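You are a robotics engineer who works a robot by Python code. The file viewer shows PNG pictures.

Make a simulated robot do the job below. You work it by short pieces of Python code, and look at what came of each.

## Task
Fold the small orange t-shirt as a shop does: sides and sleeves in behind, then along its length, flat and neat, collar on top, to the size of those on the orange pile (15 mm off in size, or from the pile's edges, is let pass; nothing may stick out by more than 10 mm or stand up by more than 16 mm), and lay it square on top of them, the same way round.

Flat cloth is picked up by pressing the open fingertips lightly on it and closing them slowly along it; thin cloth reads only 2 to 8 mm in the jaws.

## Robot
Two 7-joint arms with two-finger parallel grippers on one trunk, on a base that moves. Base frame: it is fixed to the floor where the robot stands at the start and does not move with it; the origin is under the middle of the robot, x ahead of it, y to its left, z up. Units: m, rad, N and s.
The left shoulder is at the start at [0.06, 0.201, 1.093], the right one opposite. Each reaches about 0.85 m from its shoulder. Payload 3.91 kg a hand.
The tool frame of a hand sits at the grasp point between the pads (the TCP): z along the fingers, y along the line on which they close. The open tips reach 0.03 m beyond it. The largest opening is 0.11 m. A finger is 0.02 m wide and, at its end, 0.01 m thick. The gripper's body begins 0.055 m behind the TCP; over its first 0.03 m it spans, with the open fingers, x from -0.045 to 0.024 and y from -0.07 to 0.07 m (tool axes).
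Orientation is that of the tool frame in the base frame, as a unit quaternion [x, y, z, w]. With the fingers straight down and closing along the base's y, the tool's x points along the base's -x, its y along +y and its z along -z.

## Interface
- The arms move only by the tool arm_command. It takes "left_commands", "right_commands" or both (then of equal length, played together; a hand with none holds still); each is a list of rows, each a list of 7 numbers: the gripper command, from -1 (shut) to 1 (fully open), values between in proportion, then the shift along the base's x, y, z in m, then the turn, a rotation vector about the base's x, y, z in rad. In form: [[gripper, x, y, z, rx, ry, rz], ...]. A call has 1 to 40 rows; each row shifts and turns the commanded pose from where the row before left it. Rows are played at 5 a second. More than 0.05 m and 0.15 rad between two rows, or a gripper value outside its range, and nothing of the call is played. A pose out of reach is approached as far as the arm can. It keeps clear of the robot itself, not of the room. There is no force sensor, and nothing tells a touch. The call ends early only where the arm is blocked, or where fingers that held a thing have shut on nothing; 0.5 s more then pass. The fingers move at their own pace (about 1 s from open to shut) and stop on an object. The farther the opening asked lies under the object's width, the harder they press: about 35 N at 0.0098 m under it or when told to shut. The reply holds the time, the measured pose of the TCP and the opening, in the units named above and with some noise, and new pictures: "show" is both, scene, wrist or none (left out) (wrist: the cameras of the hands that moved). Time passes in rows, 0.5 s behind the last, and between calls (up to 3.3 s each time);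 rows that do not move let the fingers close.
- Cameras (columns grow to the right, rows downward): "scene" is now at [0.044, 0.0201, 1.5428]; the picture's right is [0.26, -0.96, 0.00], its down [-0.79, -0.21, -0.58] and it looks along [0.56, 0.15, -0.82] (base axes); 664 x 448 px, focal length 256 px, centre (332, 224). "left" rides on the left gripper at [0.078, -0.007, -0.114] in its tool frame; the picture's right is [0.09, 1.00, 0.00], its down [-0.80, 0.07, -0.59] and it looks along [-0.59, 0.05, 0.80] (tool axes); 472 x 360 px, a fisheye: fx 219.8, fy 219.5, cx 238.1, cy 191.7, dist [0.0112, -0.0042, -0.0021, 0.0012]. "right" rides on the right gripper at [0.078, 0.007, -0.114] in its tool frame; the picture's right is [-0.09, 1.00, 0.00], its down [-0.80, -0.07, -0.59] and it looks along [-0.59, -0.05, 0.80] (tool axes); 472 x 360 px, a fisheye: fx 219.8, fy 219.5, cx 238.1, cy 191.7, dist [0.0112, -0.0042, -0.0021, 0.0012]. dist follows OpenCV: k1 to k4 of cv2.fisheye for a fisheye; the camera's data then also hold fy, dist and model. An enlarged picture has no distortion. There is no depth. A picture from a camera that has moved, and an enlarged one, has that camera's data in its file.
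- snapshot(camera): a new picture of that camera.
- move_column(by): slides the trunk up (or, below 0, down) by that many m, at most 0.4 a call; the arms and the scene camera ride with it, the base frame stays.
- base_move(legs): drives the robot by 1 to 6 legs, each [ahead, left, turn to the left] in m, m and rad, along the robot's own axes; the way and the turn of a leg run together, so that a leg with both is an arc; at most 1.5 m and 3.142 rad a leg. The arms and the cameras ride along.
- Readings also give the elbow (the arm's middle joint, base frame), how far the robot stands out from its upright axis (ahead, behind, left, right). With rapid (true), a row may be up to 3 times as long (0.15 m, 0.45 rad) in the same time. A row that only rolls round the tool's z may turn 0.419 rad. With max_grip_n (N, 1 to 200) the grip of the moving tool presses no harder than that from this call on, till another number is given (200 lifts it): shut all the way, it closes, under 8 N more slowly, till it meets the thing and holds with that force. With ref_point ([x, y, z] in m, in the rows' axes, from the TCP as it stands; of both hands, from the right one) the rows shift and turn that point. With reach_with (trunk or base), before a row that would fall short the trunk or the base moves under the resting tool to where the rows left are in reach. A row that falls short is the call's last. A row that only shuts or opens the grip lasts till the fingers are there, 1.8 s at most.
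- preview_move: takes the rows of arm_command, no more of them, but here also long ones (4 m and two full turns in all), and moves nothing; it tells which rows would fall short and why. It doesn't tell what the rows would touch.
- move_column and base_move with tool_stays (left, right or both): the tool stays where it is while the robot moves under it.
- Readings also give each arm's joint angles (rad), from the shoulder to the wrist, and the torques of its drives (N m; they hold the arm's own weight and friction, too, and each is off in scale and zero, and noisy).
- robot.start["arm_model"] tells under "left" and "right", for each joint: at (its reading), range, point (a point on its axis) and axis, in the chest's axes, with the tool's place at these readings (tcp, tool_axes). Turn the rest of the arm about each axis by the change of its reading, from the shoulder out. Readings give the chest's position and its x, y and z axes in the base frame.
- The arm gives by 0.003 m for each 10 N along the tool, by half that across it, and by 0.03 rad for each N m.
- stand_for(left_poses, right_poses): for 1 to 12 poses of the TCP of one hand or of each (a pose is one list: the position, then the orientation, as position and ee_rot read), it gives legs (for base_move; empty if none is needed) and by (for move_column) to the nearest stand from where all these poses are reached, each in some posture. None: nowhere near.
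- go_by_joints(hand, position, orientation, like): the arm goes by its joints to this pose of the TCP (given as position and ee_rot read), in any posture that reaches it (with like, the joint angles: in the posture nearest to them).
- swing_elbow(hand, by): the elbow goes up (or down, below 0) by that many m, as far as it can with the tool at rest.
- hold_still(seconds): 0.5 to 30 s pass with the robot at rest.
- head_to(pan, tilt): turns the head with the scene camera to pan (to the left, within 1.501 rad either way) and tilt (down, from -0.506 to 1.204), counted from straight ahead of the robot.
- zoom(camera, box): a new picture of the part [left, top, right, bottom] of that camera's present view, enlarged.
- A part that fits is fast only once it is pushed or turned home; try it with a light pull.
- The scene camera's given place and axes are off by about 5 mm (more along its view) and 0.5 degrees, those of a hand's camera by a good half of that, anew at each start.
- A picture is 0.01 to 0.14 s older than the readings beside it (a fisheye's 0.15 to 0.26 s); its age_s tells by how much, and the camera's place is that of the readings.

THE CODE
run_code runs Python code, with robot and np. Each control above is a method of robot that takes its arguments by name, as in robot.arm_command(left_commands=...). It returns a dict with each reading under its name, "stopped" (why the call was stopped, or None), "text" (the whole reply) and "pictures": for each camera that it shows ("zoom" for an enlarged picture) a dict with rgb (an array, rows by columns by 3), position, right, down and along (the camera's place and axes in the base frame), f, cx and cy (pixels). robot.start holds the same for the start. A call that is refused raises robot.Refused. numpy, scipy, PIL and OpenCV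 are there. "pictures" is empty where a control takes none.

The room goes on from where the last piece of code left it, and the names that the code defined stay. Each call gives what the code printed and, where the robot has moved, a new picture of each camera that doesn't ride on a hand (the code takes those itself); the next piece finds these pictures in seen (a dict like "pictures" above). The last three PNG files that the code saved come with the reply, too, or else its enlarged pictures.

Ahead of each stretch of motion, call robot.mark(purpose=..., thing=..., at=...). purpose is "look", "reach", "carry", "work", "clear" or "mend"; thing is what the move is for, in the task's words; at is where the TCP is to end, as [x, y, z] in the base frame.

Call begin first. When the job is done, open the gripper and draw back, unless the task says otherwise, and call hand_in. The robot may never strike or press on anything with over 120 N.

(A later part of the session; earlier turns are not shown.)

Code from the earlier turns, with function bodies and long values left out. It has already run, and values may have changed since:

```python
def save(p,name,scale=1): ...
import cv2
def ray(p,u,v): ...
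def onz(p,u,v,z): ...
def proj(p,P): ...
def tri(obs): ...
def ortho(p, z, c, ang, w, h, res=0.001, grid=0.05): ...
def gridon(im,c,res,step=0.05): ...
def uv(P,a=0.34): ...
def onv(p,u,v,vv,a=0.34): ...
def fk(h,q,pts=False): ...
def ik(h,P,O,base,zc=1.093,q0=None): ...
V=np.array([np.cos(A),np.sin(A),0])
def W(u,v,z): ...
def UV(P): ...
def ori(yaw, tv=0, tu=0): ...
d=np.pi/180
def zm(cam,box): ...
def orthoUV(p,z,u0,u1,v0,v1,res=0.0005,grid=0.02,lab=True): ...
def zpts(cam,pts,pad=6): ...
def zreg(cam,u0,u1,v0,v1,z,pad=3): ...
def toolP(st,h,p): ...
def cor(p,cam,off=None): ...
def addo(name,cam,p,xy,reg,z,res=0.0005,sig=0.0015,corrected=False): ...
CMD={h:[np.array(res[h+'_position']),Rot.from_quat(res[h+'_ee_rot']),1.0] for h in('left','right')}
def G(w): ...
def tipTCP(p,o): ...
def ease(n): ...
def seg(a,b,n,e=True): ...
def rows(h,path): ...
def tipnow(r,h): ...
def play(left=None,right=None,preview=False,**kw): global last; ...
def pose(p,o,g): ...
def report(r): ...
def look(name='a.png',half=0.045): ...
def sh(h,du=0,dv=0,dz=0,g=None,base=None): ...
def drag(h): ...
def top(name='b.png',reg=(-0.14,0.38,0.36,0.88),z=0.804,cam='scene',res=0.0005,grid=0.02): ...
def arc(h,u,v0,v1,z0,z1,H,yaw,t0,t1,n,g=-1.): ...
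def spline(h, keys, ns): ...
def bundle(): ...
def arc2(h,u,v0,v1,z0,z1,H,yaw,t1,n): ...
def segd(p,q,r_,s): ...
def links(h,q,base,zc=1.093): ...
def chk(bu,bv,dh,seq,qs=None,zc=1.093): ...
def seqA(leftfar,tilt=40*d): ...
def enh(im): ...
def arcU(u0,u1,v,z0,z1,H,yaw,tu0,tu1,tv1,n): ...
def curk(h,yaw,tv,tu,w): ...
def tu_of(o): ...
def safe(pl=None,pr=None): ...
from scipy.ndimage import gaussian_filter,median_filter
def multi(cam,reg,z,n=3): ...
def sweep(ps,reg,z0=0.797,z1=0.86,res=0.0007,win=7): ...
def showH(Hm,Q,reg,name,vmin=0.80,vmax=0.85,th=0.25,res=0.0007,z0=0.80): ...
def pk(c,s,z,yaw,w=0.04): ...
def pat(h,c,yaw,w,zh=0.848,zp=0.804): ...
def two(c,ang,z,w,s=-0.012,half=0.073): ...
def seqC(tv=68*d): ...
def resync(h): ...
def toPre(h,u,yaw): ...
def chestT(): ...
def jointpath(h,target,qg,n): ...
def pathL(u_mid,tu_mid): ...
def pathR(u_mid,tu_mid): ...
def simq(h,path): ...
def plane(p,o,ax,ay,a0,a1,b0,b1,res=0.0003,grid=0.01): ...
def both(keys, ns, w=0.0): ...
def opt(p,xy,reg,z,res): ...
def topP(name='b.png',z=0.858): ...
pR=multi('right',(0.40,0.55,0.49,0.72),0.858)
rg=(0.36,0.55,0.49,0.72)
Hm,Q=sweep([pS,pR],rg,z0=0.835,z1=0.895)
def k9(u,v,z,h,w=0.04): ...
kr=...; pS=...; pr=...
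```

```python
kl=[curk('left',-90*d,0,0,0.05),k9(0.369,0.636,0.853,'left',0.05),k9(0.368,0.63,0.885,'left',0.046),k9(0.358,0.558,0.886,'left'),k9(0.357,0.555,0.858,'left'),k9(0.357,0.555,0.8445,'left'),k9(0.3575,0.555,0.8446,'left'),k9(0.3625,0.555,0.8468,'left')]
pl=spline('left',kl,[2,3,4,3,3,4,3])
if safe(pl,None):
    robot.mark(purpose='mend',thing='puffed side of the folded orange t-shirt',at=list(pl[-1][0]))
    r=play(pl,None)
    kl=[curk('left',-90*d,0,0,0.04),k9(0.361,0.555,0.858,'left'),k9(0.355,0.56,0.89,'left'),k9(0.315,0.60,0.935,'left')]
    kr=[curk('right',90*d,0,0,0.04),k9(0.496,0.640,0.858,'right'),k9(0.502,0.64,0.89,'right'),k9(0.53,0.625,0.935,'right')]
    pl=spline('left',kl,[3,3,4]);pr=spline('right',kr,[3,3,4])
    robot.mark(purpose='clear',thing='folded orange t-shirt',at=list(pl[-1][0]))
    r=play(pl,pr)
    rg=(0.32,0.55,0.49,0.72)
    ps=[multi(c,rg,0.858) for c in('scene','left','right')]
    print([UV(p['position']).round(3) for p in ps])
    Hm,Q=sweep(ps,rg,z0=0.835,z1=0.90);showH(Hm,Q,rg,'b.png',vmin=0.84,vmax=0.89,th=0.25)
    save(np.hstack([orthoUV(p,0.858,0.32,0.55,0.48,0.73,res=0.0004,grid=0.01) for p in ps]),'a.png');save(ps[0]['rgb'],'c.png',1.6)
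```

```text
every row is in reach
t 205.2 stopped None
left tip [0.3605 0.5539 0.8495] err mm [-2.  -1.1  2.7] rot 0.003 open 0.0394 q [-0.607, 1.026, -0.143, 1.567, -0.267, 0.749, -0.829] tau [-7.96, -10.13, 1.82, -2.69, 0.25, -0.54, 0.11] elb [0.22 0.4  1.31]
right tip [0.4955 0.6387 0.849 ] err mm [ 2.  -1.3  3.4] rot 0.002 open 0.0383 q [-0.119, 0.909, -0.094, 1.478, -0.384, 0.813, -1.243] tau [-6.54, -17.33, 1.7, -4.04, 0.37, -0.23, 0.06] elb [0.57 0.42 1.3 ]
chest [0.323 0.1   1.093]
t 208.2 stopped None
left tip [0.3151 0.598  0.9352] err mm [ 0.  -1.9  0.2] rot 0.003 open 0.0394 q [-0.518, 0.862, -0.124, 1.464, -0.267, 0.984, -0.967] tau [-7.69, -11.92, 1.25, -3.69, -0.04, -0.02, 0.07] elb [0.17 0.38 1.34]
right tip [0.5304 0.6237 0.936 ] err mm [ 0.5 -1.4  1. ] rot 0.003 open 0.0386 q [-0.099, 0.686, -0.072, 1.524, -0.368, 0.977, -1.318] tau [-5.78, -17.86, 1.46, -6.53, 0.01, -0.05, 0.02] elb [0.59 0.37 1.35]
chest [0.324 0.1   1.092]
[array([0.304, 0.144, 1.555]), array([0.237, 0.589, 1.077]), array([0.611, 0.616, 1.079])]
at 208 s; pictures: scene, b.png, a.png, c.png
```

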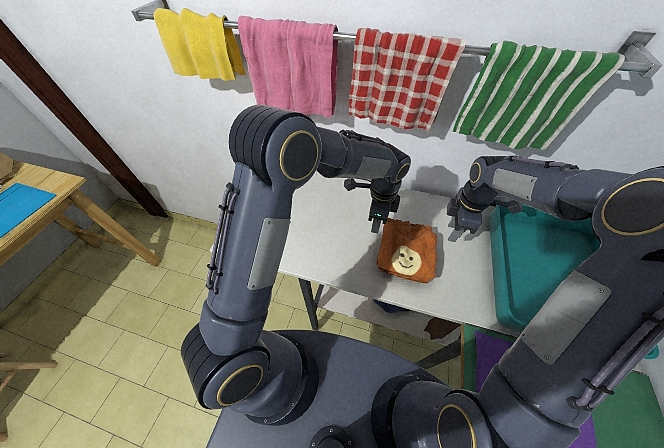

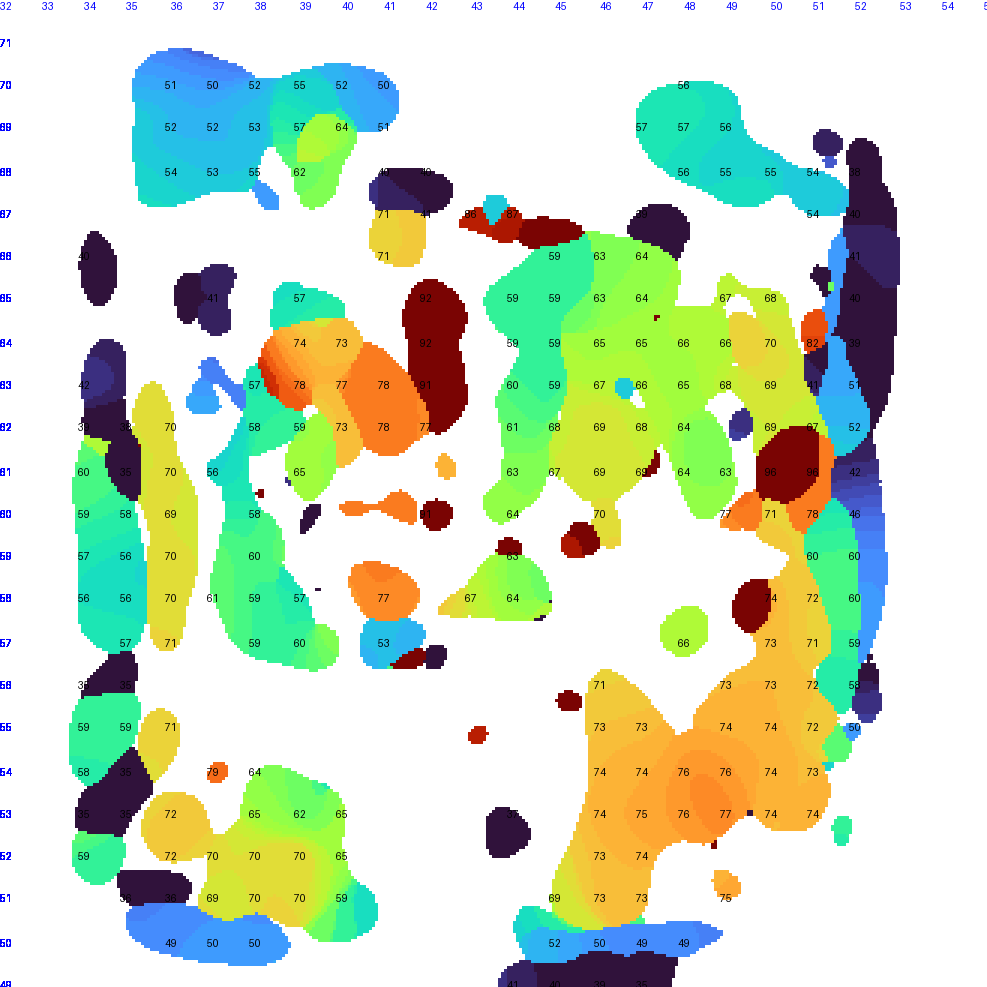

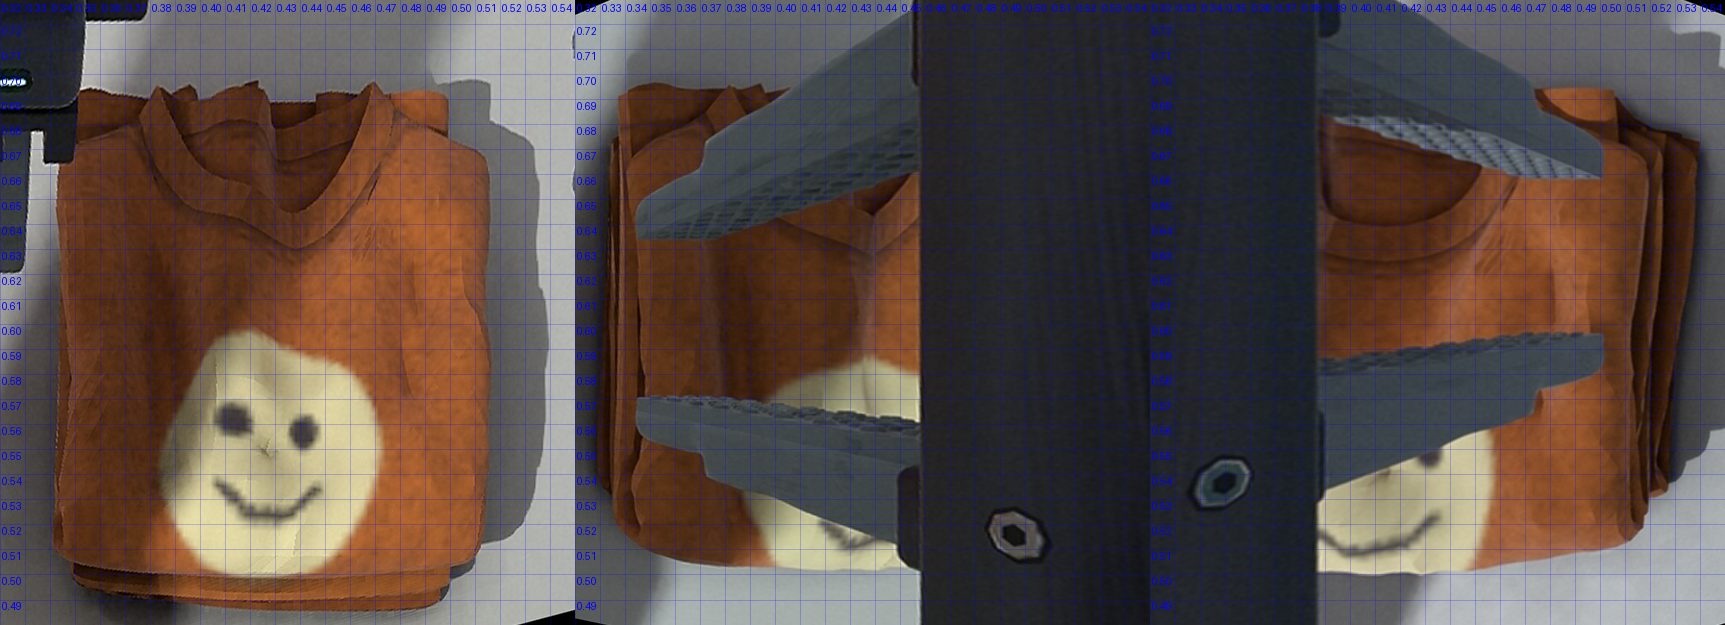

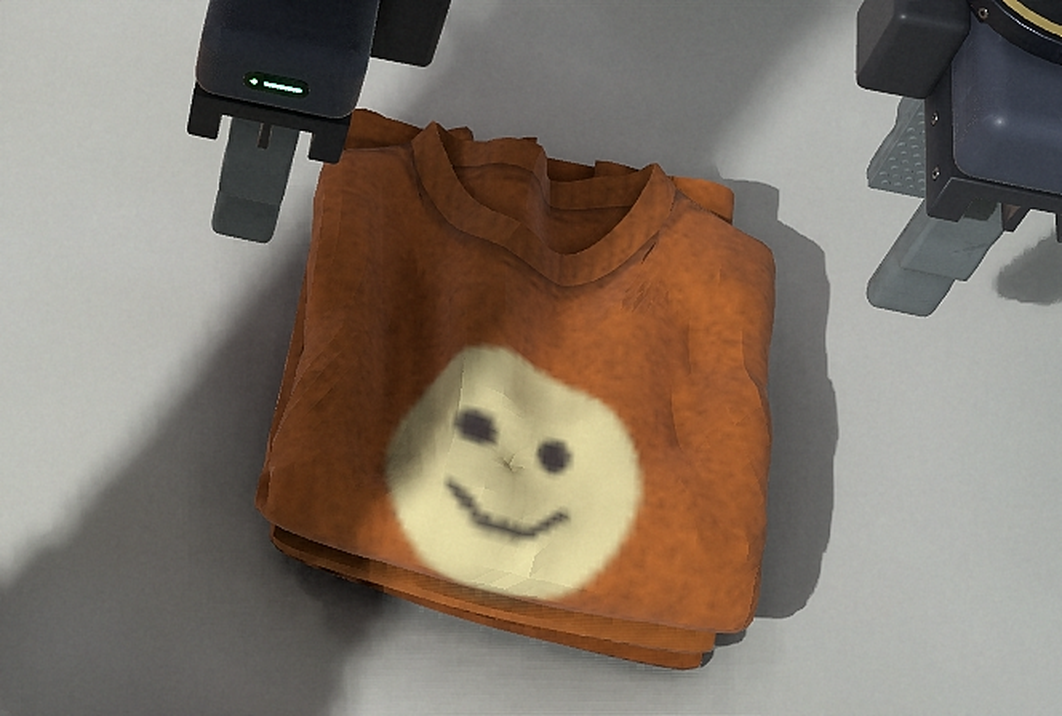

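```python
kl=[curk('left',-90*d,0,0,0.04),k9(0.355,0.603,0.89,'left'),k9(0.361,0.603,0.866,'left'),k9(0.361,0.603,0.8525,'left')]
kr=[curk('right',90*d,0,0,0.04),k9(0.505,0.605,0.89,'right'),k9(0.499,0.603,0.866,'right'),k9(0.499,0.603,0.8525,'right')]
pl=spline('left',kl,[4,3,3]);pr=spline('right',kr,[4,3,3])
robot.mark(purpose='mend',thing='top half of the folded orange t-shirt',at=list(pl[-1][0]+V*0.014))
r=play(pl,pr);look('c.png',half=0.11)
pl=seg(CMD['left'],sh('left',dv=0.014),7);pr=seg(CMD['right'],sh('right',dv=0.014),7)
r=play(pl,pr);look(half=0.11);pS=topP()
```

```text
t 210.6 stopped None
left tip [0.3614 0.6012 0.8527] err mm [ 0.3 -1.8  0.2] rot 0.003 open 0.0394 q [-0.55, 1.087, -0.138, 1.384, -0.248, 0.852, -0.908] tau [-7.04, -12.84, 0.7, -2.8, -0.06, 0.03, 0.01] elb [0.22 0.41 1.29]
right tip [0.5001 0.6019 0.8543] err mm [ 1.1 -1.1  1.8] rot 0.0 open 0.0386 q [-0.126, 0.82, -0.099, 1.644, -0.415, 0.742, -1.201] tau [-5.39, -18.44, 1.36, -4.86, 0.02, -0.1, -0.02] elb [0.58 0.4  1.32]
chest [0.324 0.101 1.092]
t 212.3 stopped None
left tip [0.3611 0.6154 0.8524] err mm [ 0.  -1.5 -0.1] rot 0.004 open 0.0394 q [-0.531, 1.112, -0.133, 1.321, -0.248, 0.885, -0.929] tau [-7.17, -13.25, 0.6, -3.17, -0.16, -0.02, 0.0] elb [0.22 0.42 1.29]
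right tip [0.4992 0.6157 0.8539] err mm [ 0.2 -1.3  1.4] rot 0.0 open 0.0386 q [-0.119, 0.848, -0.091, 1.583, -0.408, 0.773, -1.216] tau [-5.98, -18.91, 1.41, -5.58, 0.05, -0.06, -0.03] elb [0.57 0.41 1.31]
chest [0.324 0.101 1.092]
at 212 s; pictures: scene, c.png, a.png, b.png
```

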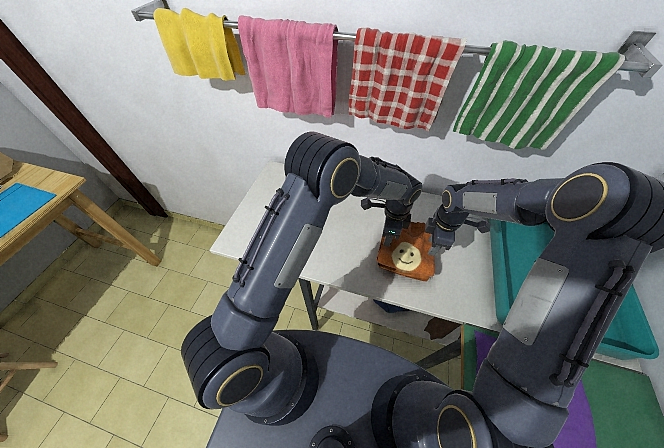

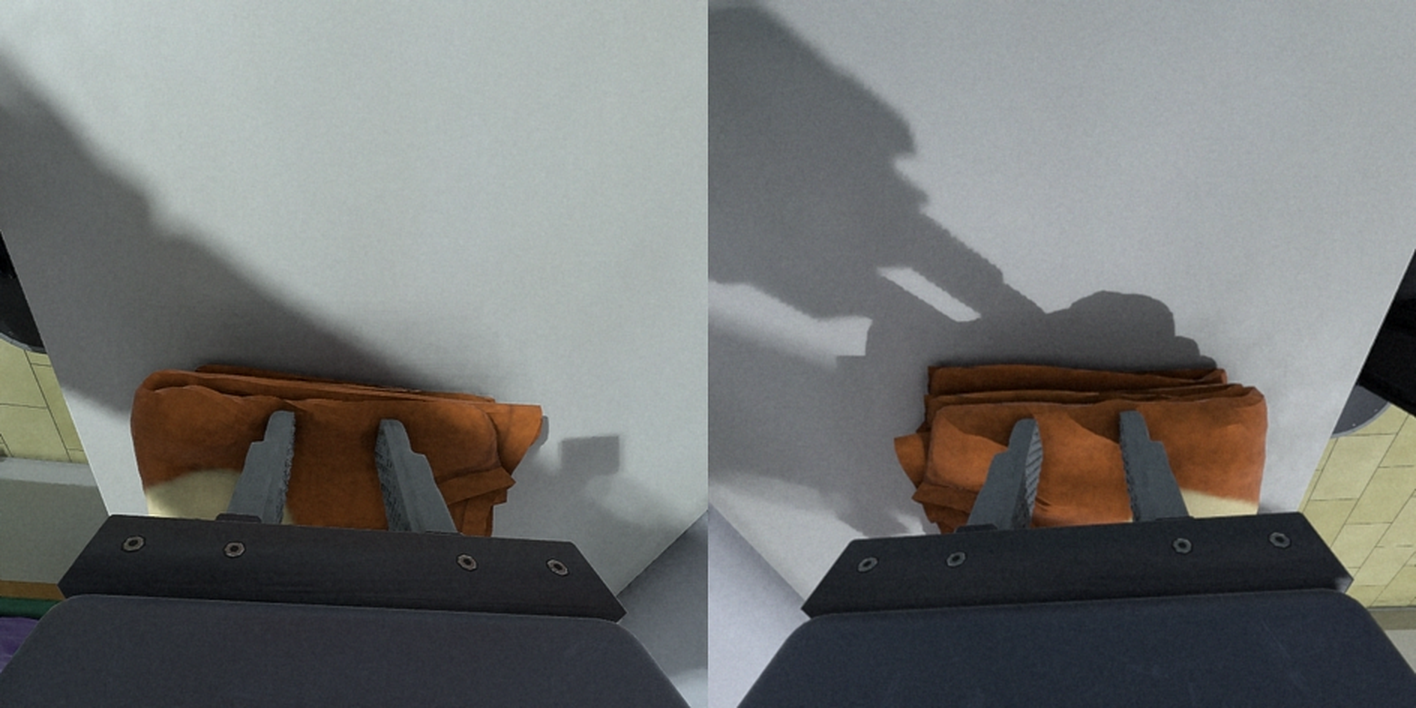

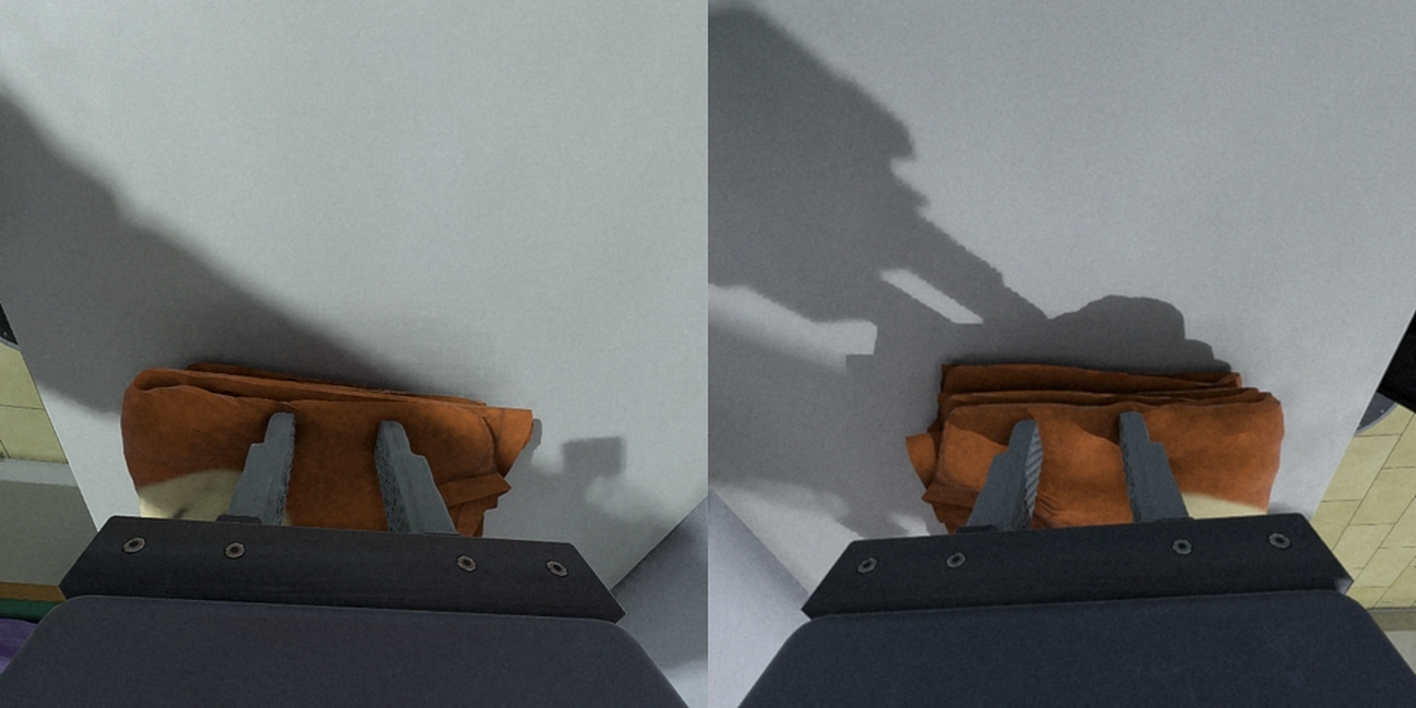

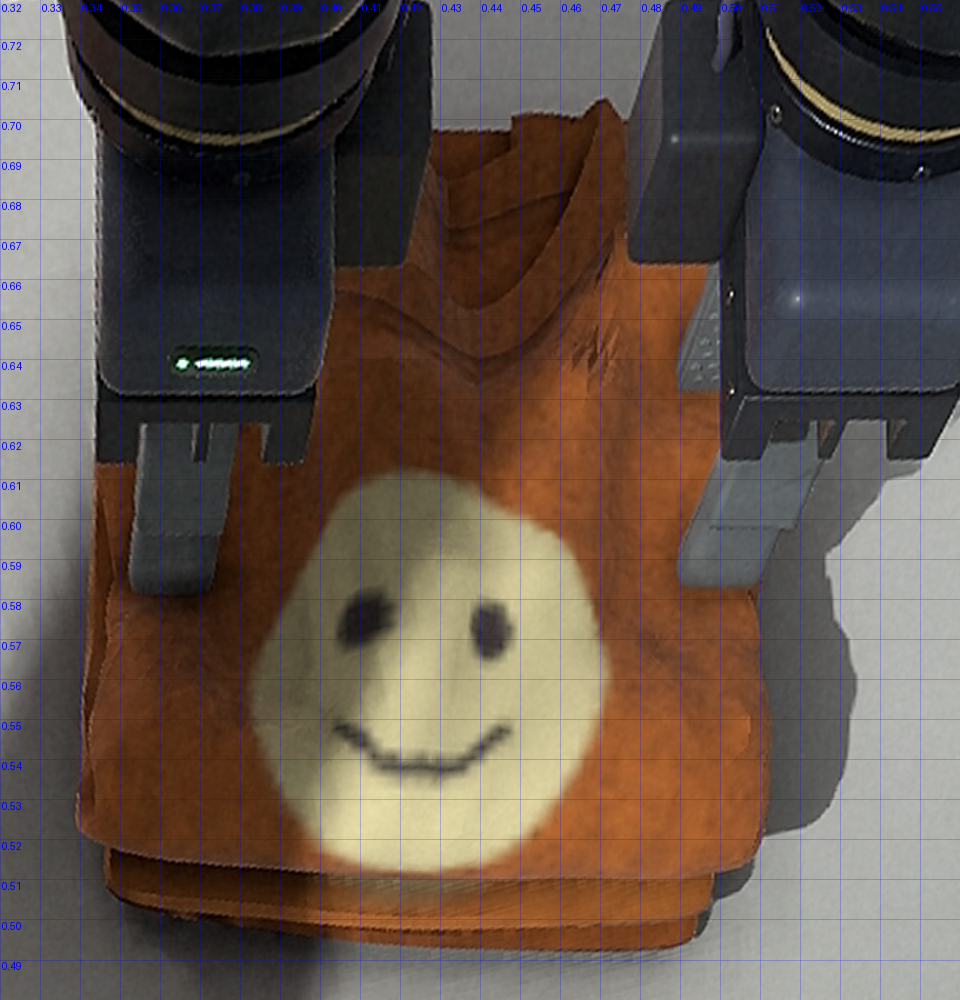

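```python
robot.mark(purpose='clear',thing='small orange t-shirt',at=list(W(0.33,0.60,0.975)))
pl=spline('left',[k9(0.361,0.617,0.8525,'left'),k9(0.361,0.617,0.895,'left'),(0.325,0.60,0.945,0,0,0,0.04)],[4,13])
pr=spline('right',[k9(0.499,0.617,0.8525,'right'),k9(0.499,0.617,0.895,'right'),(0.545,0.60,0.945,0,0,0,0.04)],[4,13])
if safe(pl,pr):
    play(pl,pr)
    p=topP()
    reg=(0.32,0.55,0.48,0.73)
    ps=[multi(c,reg,0.86,3) for c in('scene','left','right')]
    Hm,Q=sweep(ps,reg,0.80,0.895);showH(Hm,Q,reg,'c.png',0.83,0.885)
    save(np.hstack([ps[1]['rgb'][:700],ps[2]['rgb'][:700]]) if ps[1]['rgb'].shape==ps[2]['rgb'].shape else ps[1]['rgb'],'a.png')
```

```text
every row is in reach
Traceback (most recent call last):
  File "code79", line 5, in <module>
    play(pl,pr)
    ~~~~^^^^^^^
  File "code12", line 31, in play
    r=robot.arm_command(**a,**kw)
Refused: row 13 steps farther than a row can; nothing moved
at 212 s; pictures: scene
```

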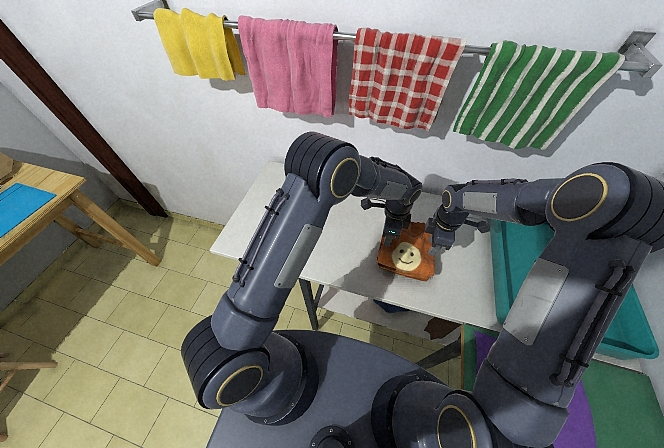

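```python
pl=spline('left',[k9(0.361,0.617,0.8525,'left'),k9(0.361,0.617,0.895,'left'),(0.325,0.60,0.945,0,0,0,0.04)],[4,17])
pr=spline('right',[k9(0.499,0.617,0.8525,'right'),k9(0.499,0.617,0.895,'right'),(0.545,0.60,0.945,0,0,0,0.04)],[4,17])
play(pl,pr,preview=True)
if safe(pl,pr):
    play(pl,pr)
    p=topP()
    reg=(0.32,0.55,0.48,0.73)
    ps=[multi(c,reg,0.86,3) for c in('scene','left','right')]
    Hm,Q=sweep(ps,reg,0.80,0.895);showH(Hm,Q,reg,'c.png',0.83,0.885)
    save(np.hstack([cv2.resize(q['rgb'],(800,700)) for q in ps[1:]]),'a.png')
```

```text
left_commands 21 max step 0.012 0.164
right_commands 21 max step 0.012 0.164
every row is in reach
every row is in reach
Traceback (most recent call last):
  File "code80", line 5, in <module>
    play(pl,pr)
    ~~~~^^^^^^^
  File "code12", line 31, in play
    r=robot.arm_command(**a,**kw)
Refused: row 20 steps farther than a row can; nothing moved
at 212 s; pictures: scene
```

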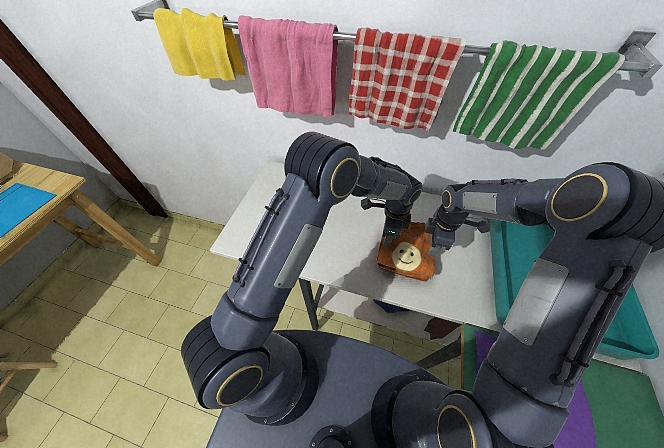

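```python
def liftto(h,k0,k1,n0=4,n1=14):
    a=pose(k0[:3],ori(*k0[3:6]),G(k0[6]));b=pose(k1[:3],ori(*k1[3:6]),G(k1[6]))
    return seg(CMD[h],a,n0,e=False)+seg(a,b,n1,e=False)
pl=liftto('left',k9(0.361,0.617,0.895,'left'),(0.325,0.60,0.945,0,0,0,0.04))
pr=liftto('right',k9(0.499,0.617,0.895,'right'),(0.545,0.60,0.945,0,0,0,0.04))
play(pl,pr,preview=True)
if safe(pl,pr):
    play(pl,pr)
    p=topP()
    reg=(0.32,0.55,0.48,0.73)
    ps=[multi(c,reg,0.86,3) for c in('scene','left','right')]
    Hm,Q=sweep(ps,reg,0.80,0.895);showH(Hm,Q,reg,'c.png',0.83,0.885)
    save(np.hstack([cv2.resize(q['rgb'],(800,700)) for q in ps[1:]]),'a.png')
```

```text
left_commands 18 max step 0.011 0.112
right_commands 18 max step 0.011 0.112
every row is in reach
every row is in reach
t 216.5 stopped None
left tip [0.3262 0.5979 0.9455] err mm [ 1.3 -2.1  0.5] rot 0.003 open 0.0394 q [-0.785, 0.927, -0.52, 1.435, 0.105, 1.004, 0.361] tau [-6.3, -11.49, -1.0, -3.86, -0.06, 0.06, -0.03] elb [0.23 0.35 1.35]
right tip [0.5458 0.5993 0.9469] err mm [ 0.8 -0.7  1.9] rot 0.006 open 0.0386 q [-0.36, 0.648, -0.476, 1.614, -0.084, 0.925, 0.023] tau [-5.07, -15.31, 0.41, -6.84, -0.01, -0.02, -0.04] elb [0.55 0.35 1.37]
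chest [0.324 0.1   1.092]
at 216 s; pictures: scene, b.png, c.png, a.png
```

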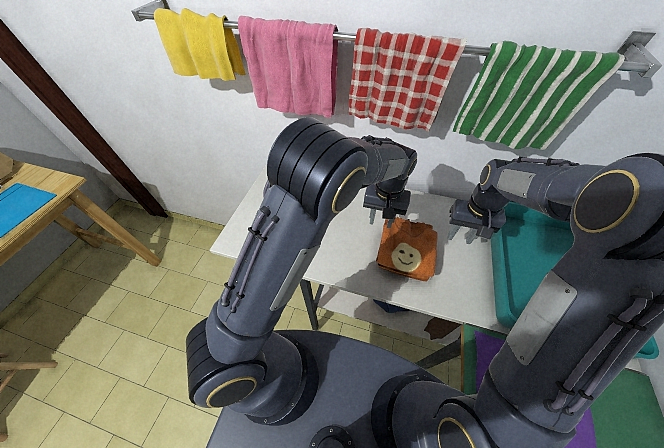

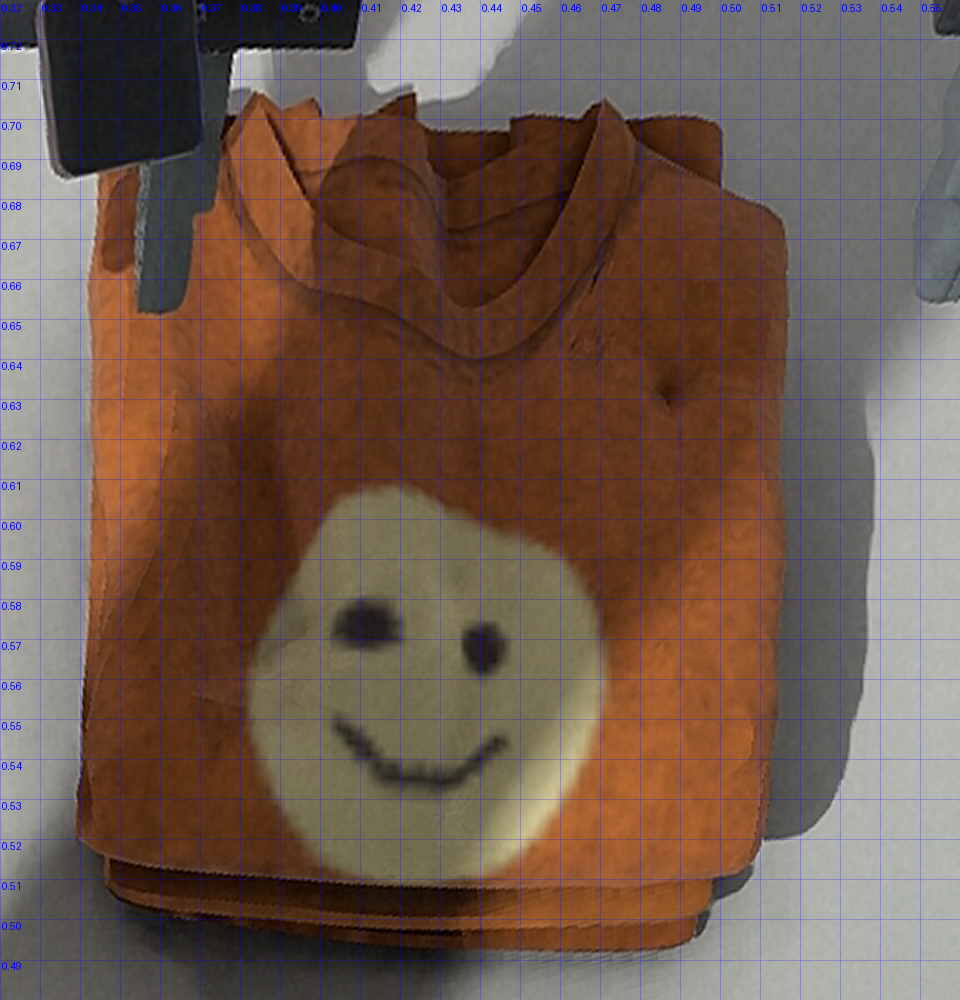

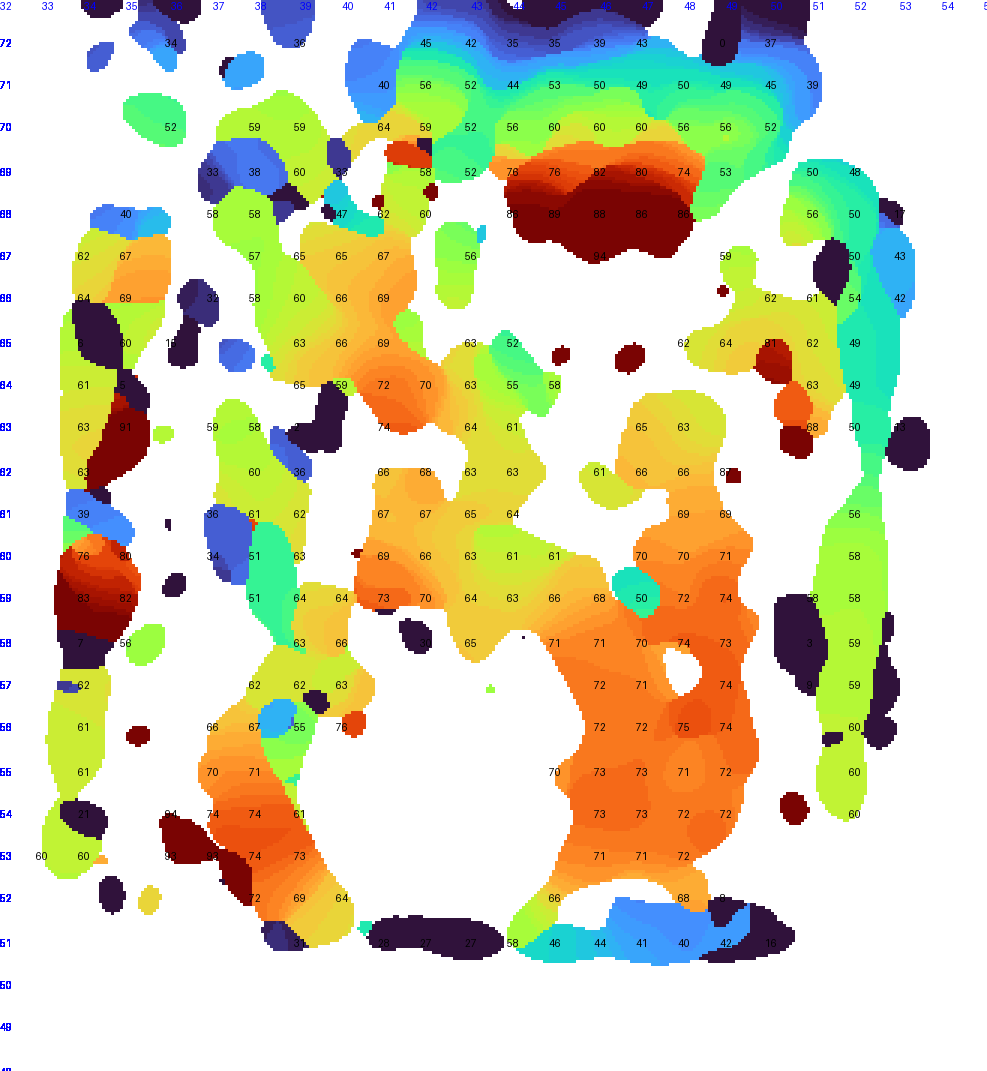

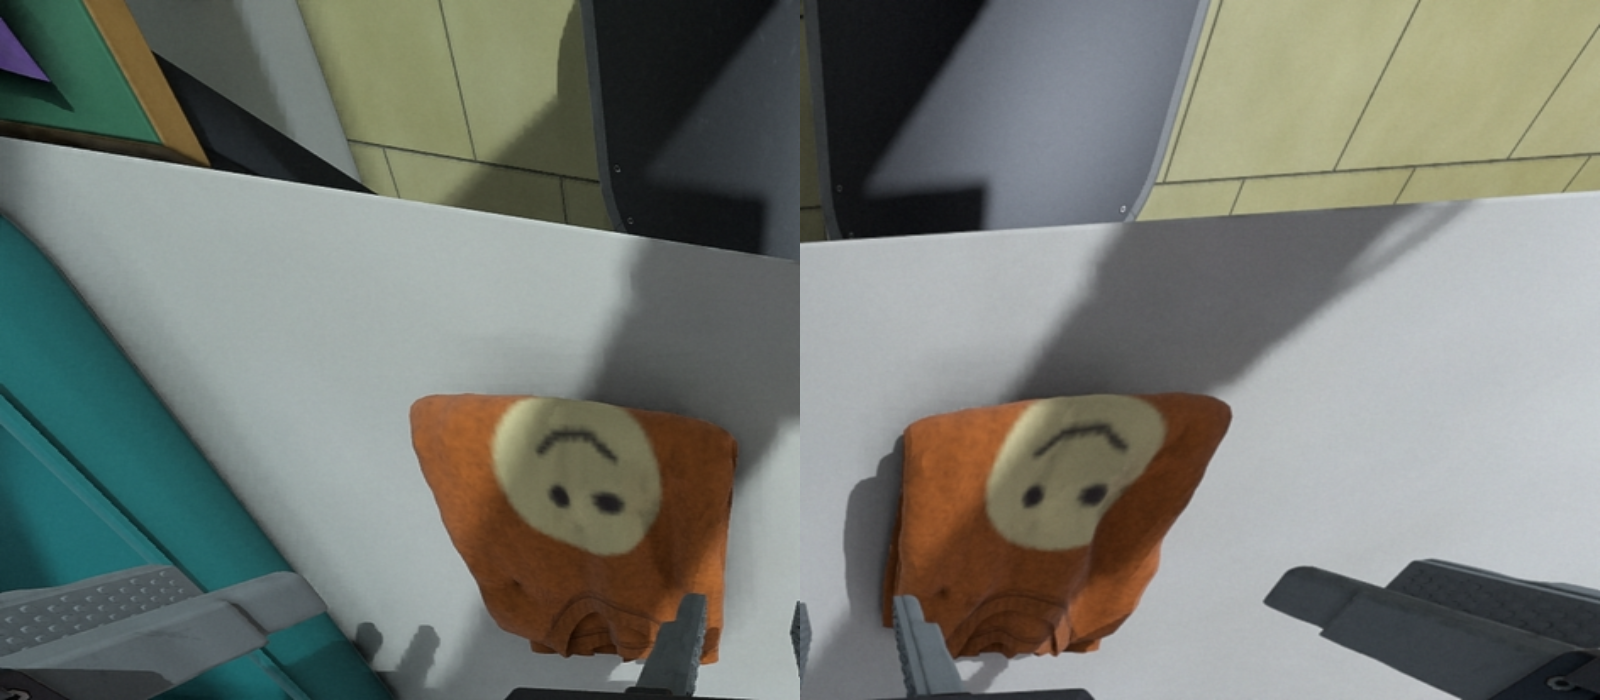

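```python
def sweep2(ps,reg,z0=0.84,z1=0.895,res=0.0005,win=7,dz=0.001,s1=0.9,s2=4):
    zs=np.arange(z0,z1,dz);C=[]
    for z in zs:
        F=[];M=[]
        for p in ps:
            im=orthoUV(p,z,*reg,res=res,grid=0).astype(np.float32)
            m=(im[...,0]>im[...,2]*1.12+4)
            m=cv2.erode(m.astype(np.uint8),np.ones((3,3)))>0
            g=np.log(im[...,0]+im[...,1]+10);mf=m.astype(np.float32)
            f=gaussian_filter(g*mf,s1)/(gaussian_filter(mf,s1)+1e-3)-gaussian_filter(g*mf,s2)/(gaussian_filter(mf,s2)+1e-3)
            f=f*mf
            f=f/np.sqrt(gaussian_filter(f*f,4)+1e-5);F.append(f*m);M.append(m)
        s=0;w=0
        for i in range(len(ps)):
            for j in range(i):
                s=s+gaussian_filter(F[i]*F[j],win);w=w+gaussian_filter((M[i]&M[j]).astype(np.float32),win)
        C.append(s/(w+0.25))
    return zs,np.array(C)
reg=(0.325,0.53,0.495,0.72)
ps=[multi(c,reg,0.86,10) for c in('scene','left','right')]
print([p['rgb'].shape for p in ps],[p['f'] for p in ps])
zs,C=sweep2(ps,reg,res=0.0007,win=6,s1=1.2,s2=5)
Hm=zs[C.argmax(0)];Q=C.max(0);showH(Hm,Q,reg,'c.png',0.845,0.885,th=0.15)
ims=[enh(orthoUV(p,0.866,*reg,res=0.0004,grid=0.02)) if False else orthoUV(p,0.866,*reg,res=0.0004,grid=0.02) for p in ps]
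save(np.hstack(ims),'a.png')
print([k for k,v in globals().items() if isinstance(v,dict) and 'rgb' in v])
```

```text
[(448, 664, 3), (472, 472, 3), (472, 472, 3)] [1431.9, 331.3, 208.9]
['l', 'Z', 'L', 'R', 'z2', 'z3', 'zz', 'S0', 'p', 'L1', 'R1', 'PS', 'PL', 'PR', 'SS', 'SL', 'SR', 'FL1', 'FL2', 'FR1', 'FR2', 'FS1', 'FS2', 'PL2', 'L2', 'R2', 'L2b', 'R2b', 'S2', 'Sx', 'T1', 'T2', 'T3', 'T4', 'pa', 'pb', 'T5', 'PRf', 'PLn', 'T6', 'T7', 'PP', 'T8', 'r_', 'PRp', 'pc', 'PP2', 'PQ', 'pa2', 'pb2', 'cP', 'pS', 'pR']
at 216 s; pictures: c.png, a.png
```

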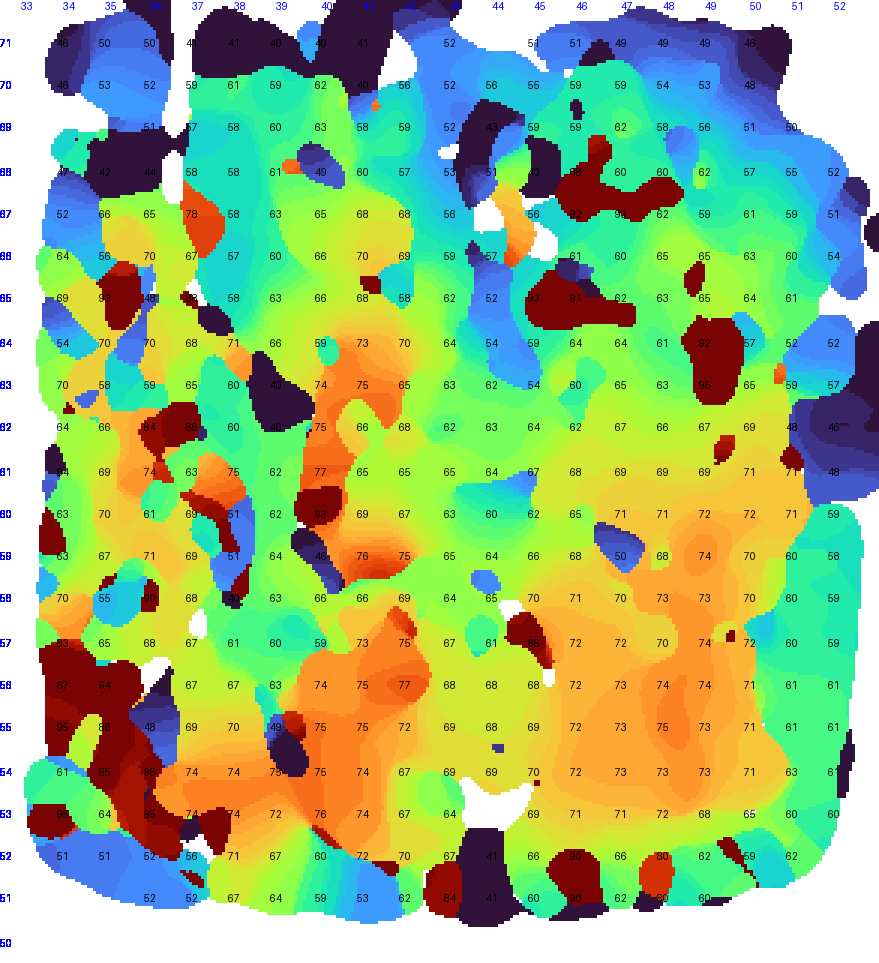

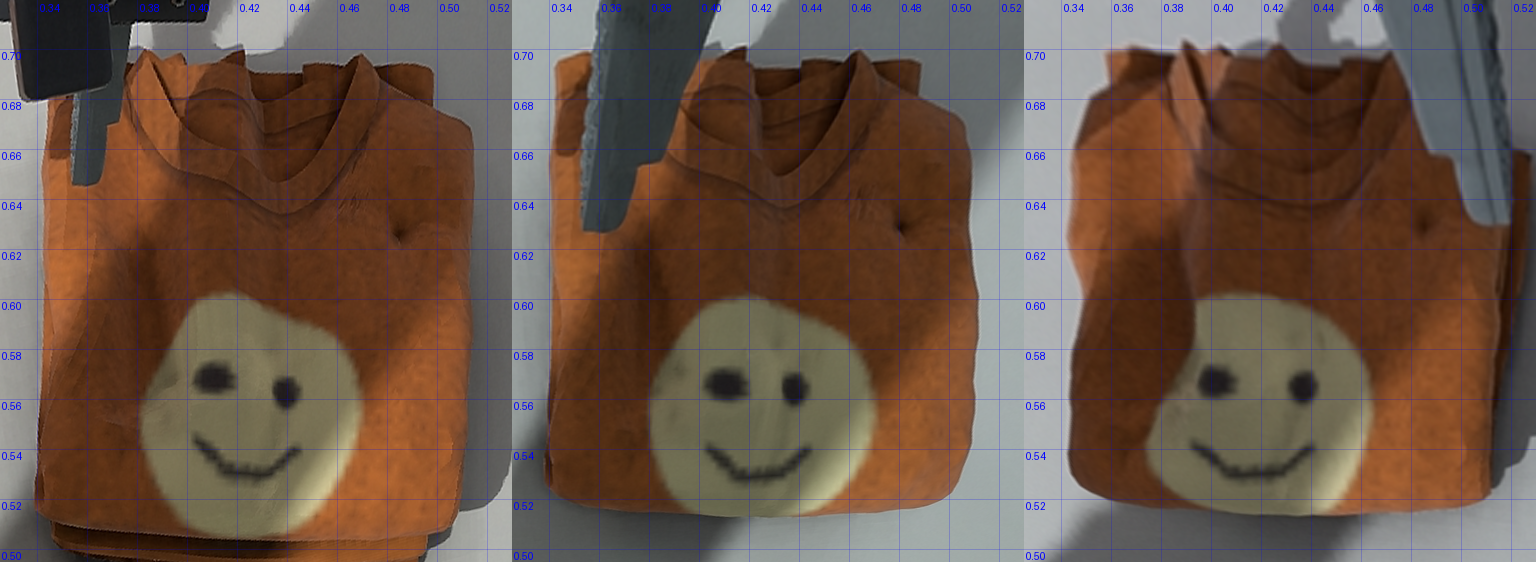

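```python
H_before=(zs.copy(),C.copy(),reg)
robot.mark(purpose='work',thing='small orange t-shirt',at=list(W(0.44,0.548,0.8785)))
pl=spline('left',[(0.325,0.60,0.945,0,0,0,0.04),(0.245,0.59,0.955,0,0,0,0.07)],[6])
pr=spline('right',[(0.545,0.60,0.945,0,0,0,0.04),(0.452,0.553,0.912,0,0,0,0.07),(0.44,0.548,0.882,0,0,0,0.07),(0.44,0.548,0.849,0,0,0,0.07)],[6,3,6])
pr+= [pr[-1]]*4
pl+= [pl[-1]]*(len(pr)-len(pl))
if safe(pl,pr):
    play(pl,pr)
    p=topP()
    q=multi('left',(0.32,0.54,0.49,0.72),0.85,3);save(q['rgb'],'a.png',2)
```

```text
every row is in reach
t 220.3 stopped None
left tip [0.2455 0.5878 0.9557] err mm [ 0.3 -2.2  0.7] rot 0.005 open 0.0699 q [-0.705, 0.773, -0.555, 1.595, 0.052, 0.946, 0.239] tau [-6.58, -10.23, -0.96, -3.51, -0.02, 0.01, 0.03] elb [0.18 0.34 1.37]
right tip [0.4403 0.5474 0.8512] err mm [ 0.2 -0.5  2.2] rot 0.005 open 0.0693 q [-0.518, 0.848, -0.421, 1.826, -0.061, 0.592, 0.265] tau [-4.77, -15.66, 0.05, -4.27, 0.06, -0.07, 0.01] elb [0.48 0.38 1.35]
chest [0.323 0.1   1.093]
at 220 s; pictures: scene, b.png, a.png
```

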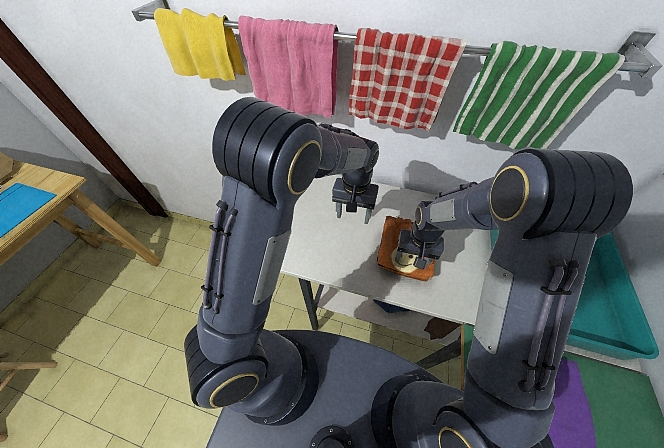

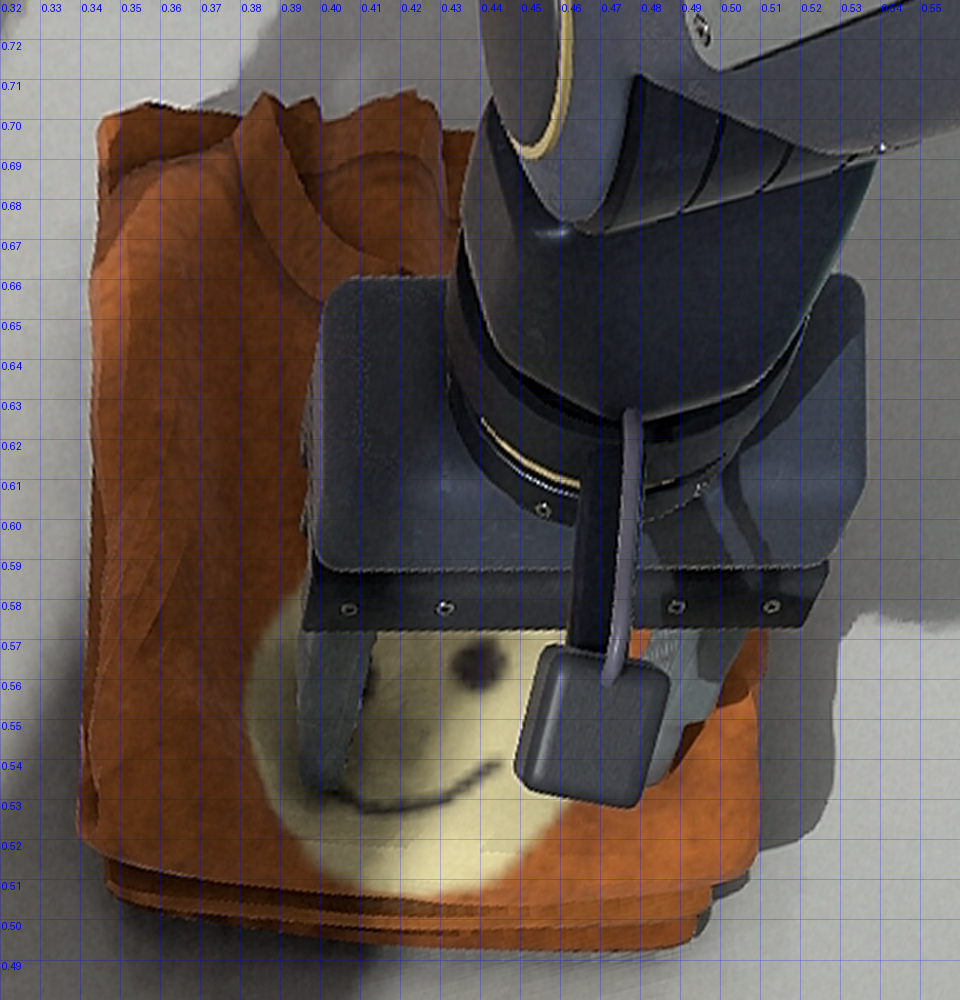

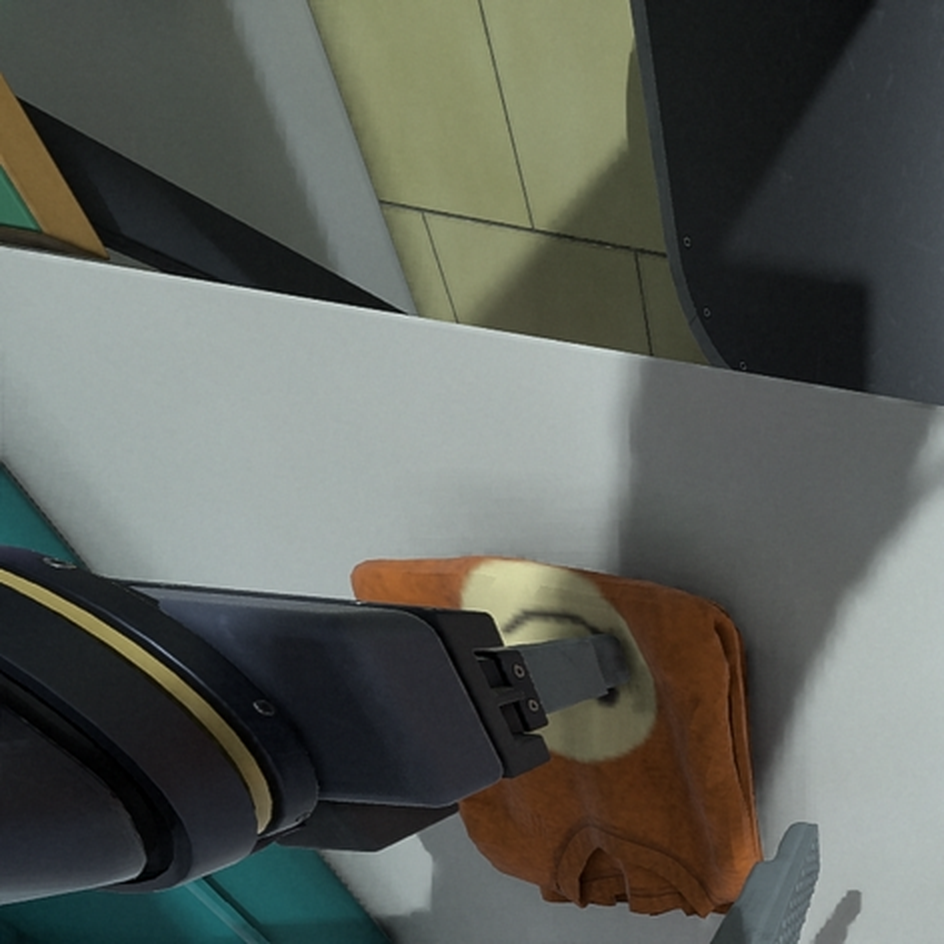

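```python
robot.mark(purpose='clear',thing='small orange t-shirt',at=list(W(0.545,0.60,0.975)))
pr=spline('right',[(0.44,0.548,0.849,0,0,0,0.07),(0.44,0.548,0.89,0,0,0,0.07),(0.545,0.60,0.945,0,0,0,0.07)],[5,7])
if safe(None,pr):
    play(None,pr)
    p=topP()
    reg=(0.325,0.53,0.495,0.72)
    ps=[multi(c,reg,0.86,10) for c in('scene','left','right')]
    zs,C=sweep2(ps,reg,res=0.0007,win=6,s1=1.2,s2=5)
    Hm=zs[C.argmax(0)];Q=C.max(0);showH(Hm,Q,reg,'c.png',0.845,0.885,th=0.15)
    save(np.hstack([orthoUV(p,0.866,*reg,res=0.0004,grid=0.02) for p in ps]),'a.png')
```

```text
every row is in reach
t 223.2 stopped None
left tip [0.2458 0.5878 0.9558] err mm [ 0.7 -2.3  0.8] rot 0.005 open 0.0699 q [-0.705, 0.771, -0.555, 1.597, 0.052, 0.946, 0.239] tau [-6.82, -10.35, -1.0, -3.43, -0.05, 0.02, 0.06] elb [0.18 0.34 1.37]
right tip [0.5461 0.5995 0.9468] err mm [ 1.1 -0.5  1.8] rot 0.003 open 0.0693 q [-0.344, 0.644, -0.456, 1.614, -0.103, 0.927, 0.03] tau [-5.65, -15.32, 0.26, -6.69, -0.07, 0.01, 0.06] elb [0.55 0.35 1.37]
chest [0.323 0.1   1.092]
at 223 s; pictures: scene, b.png, c.png, a.png
```

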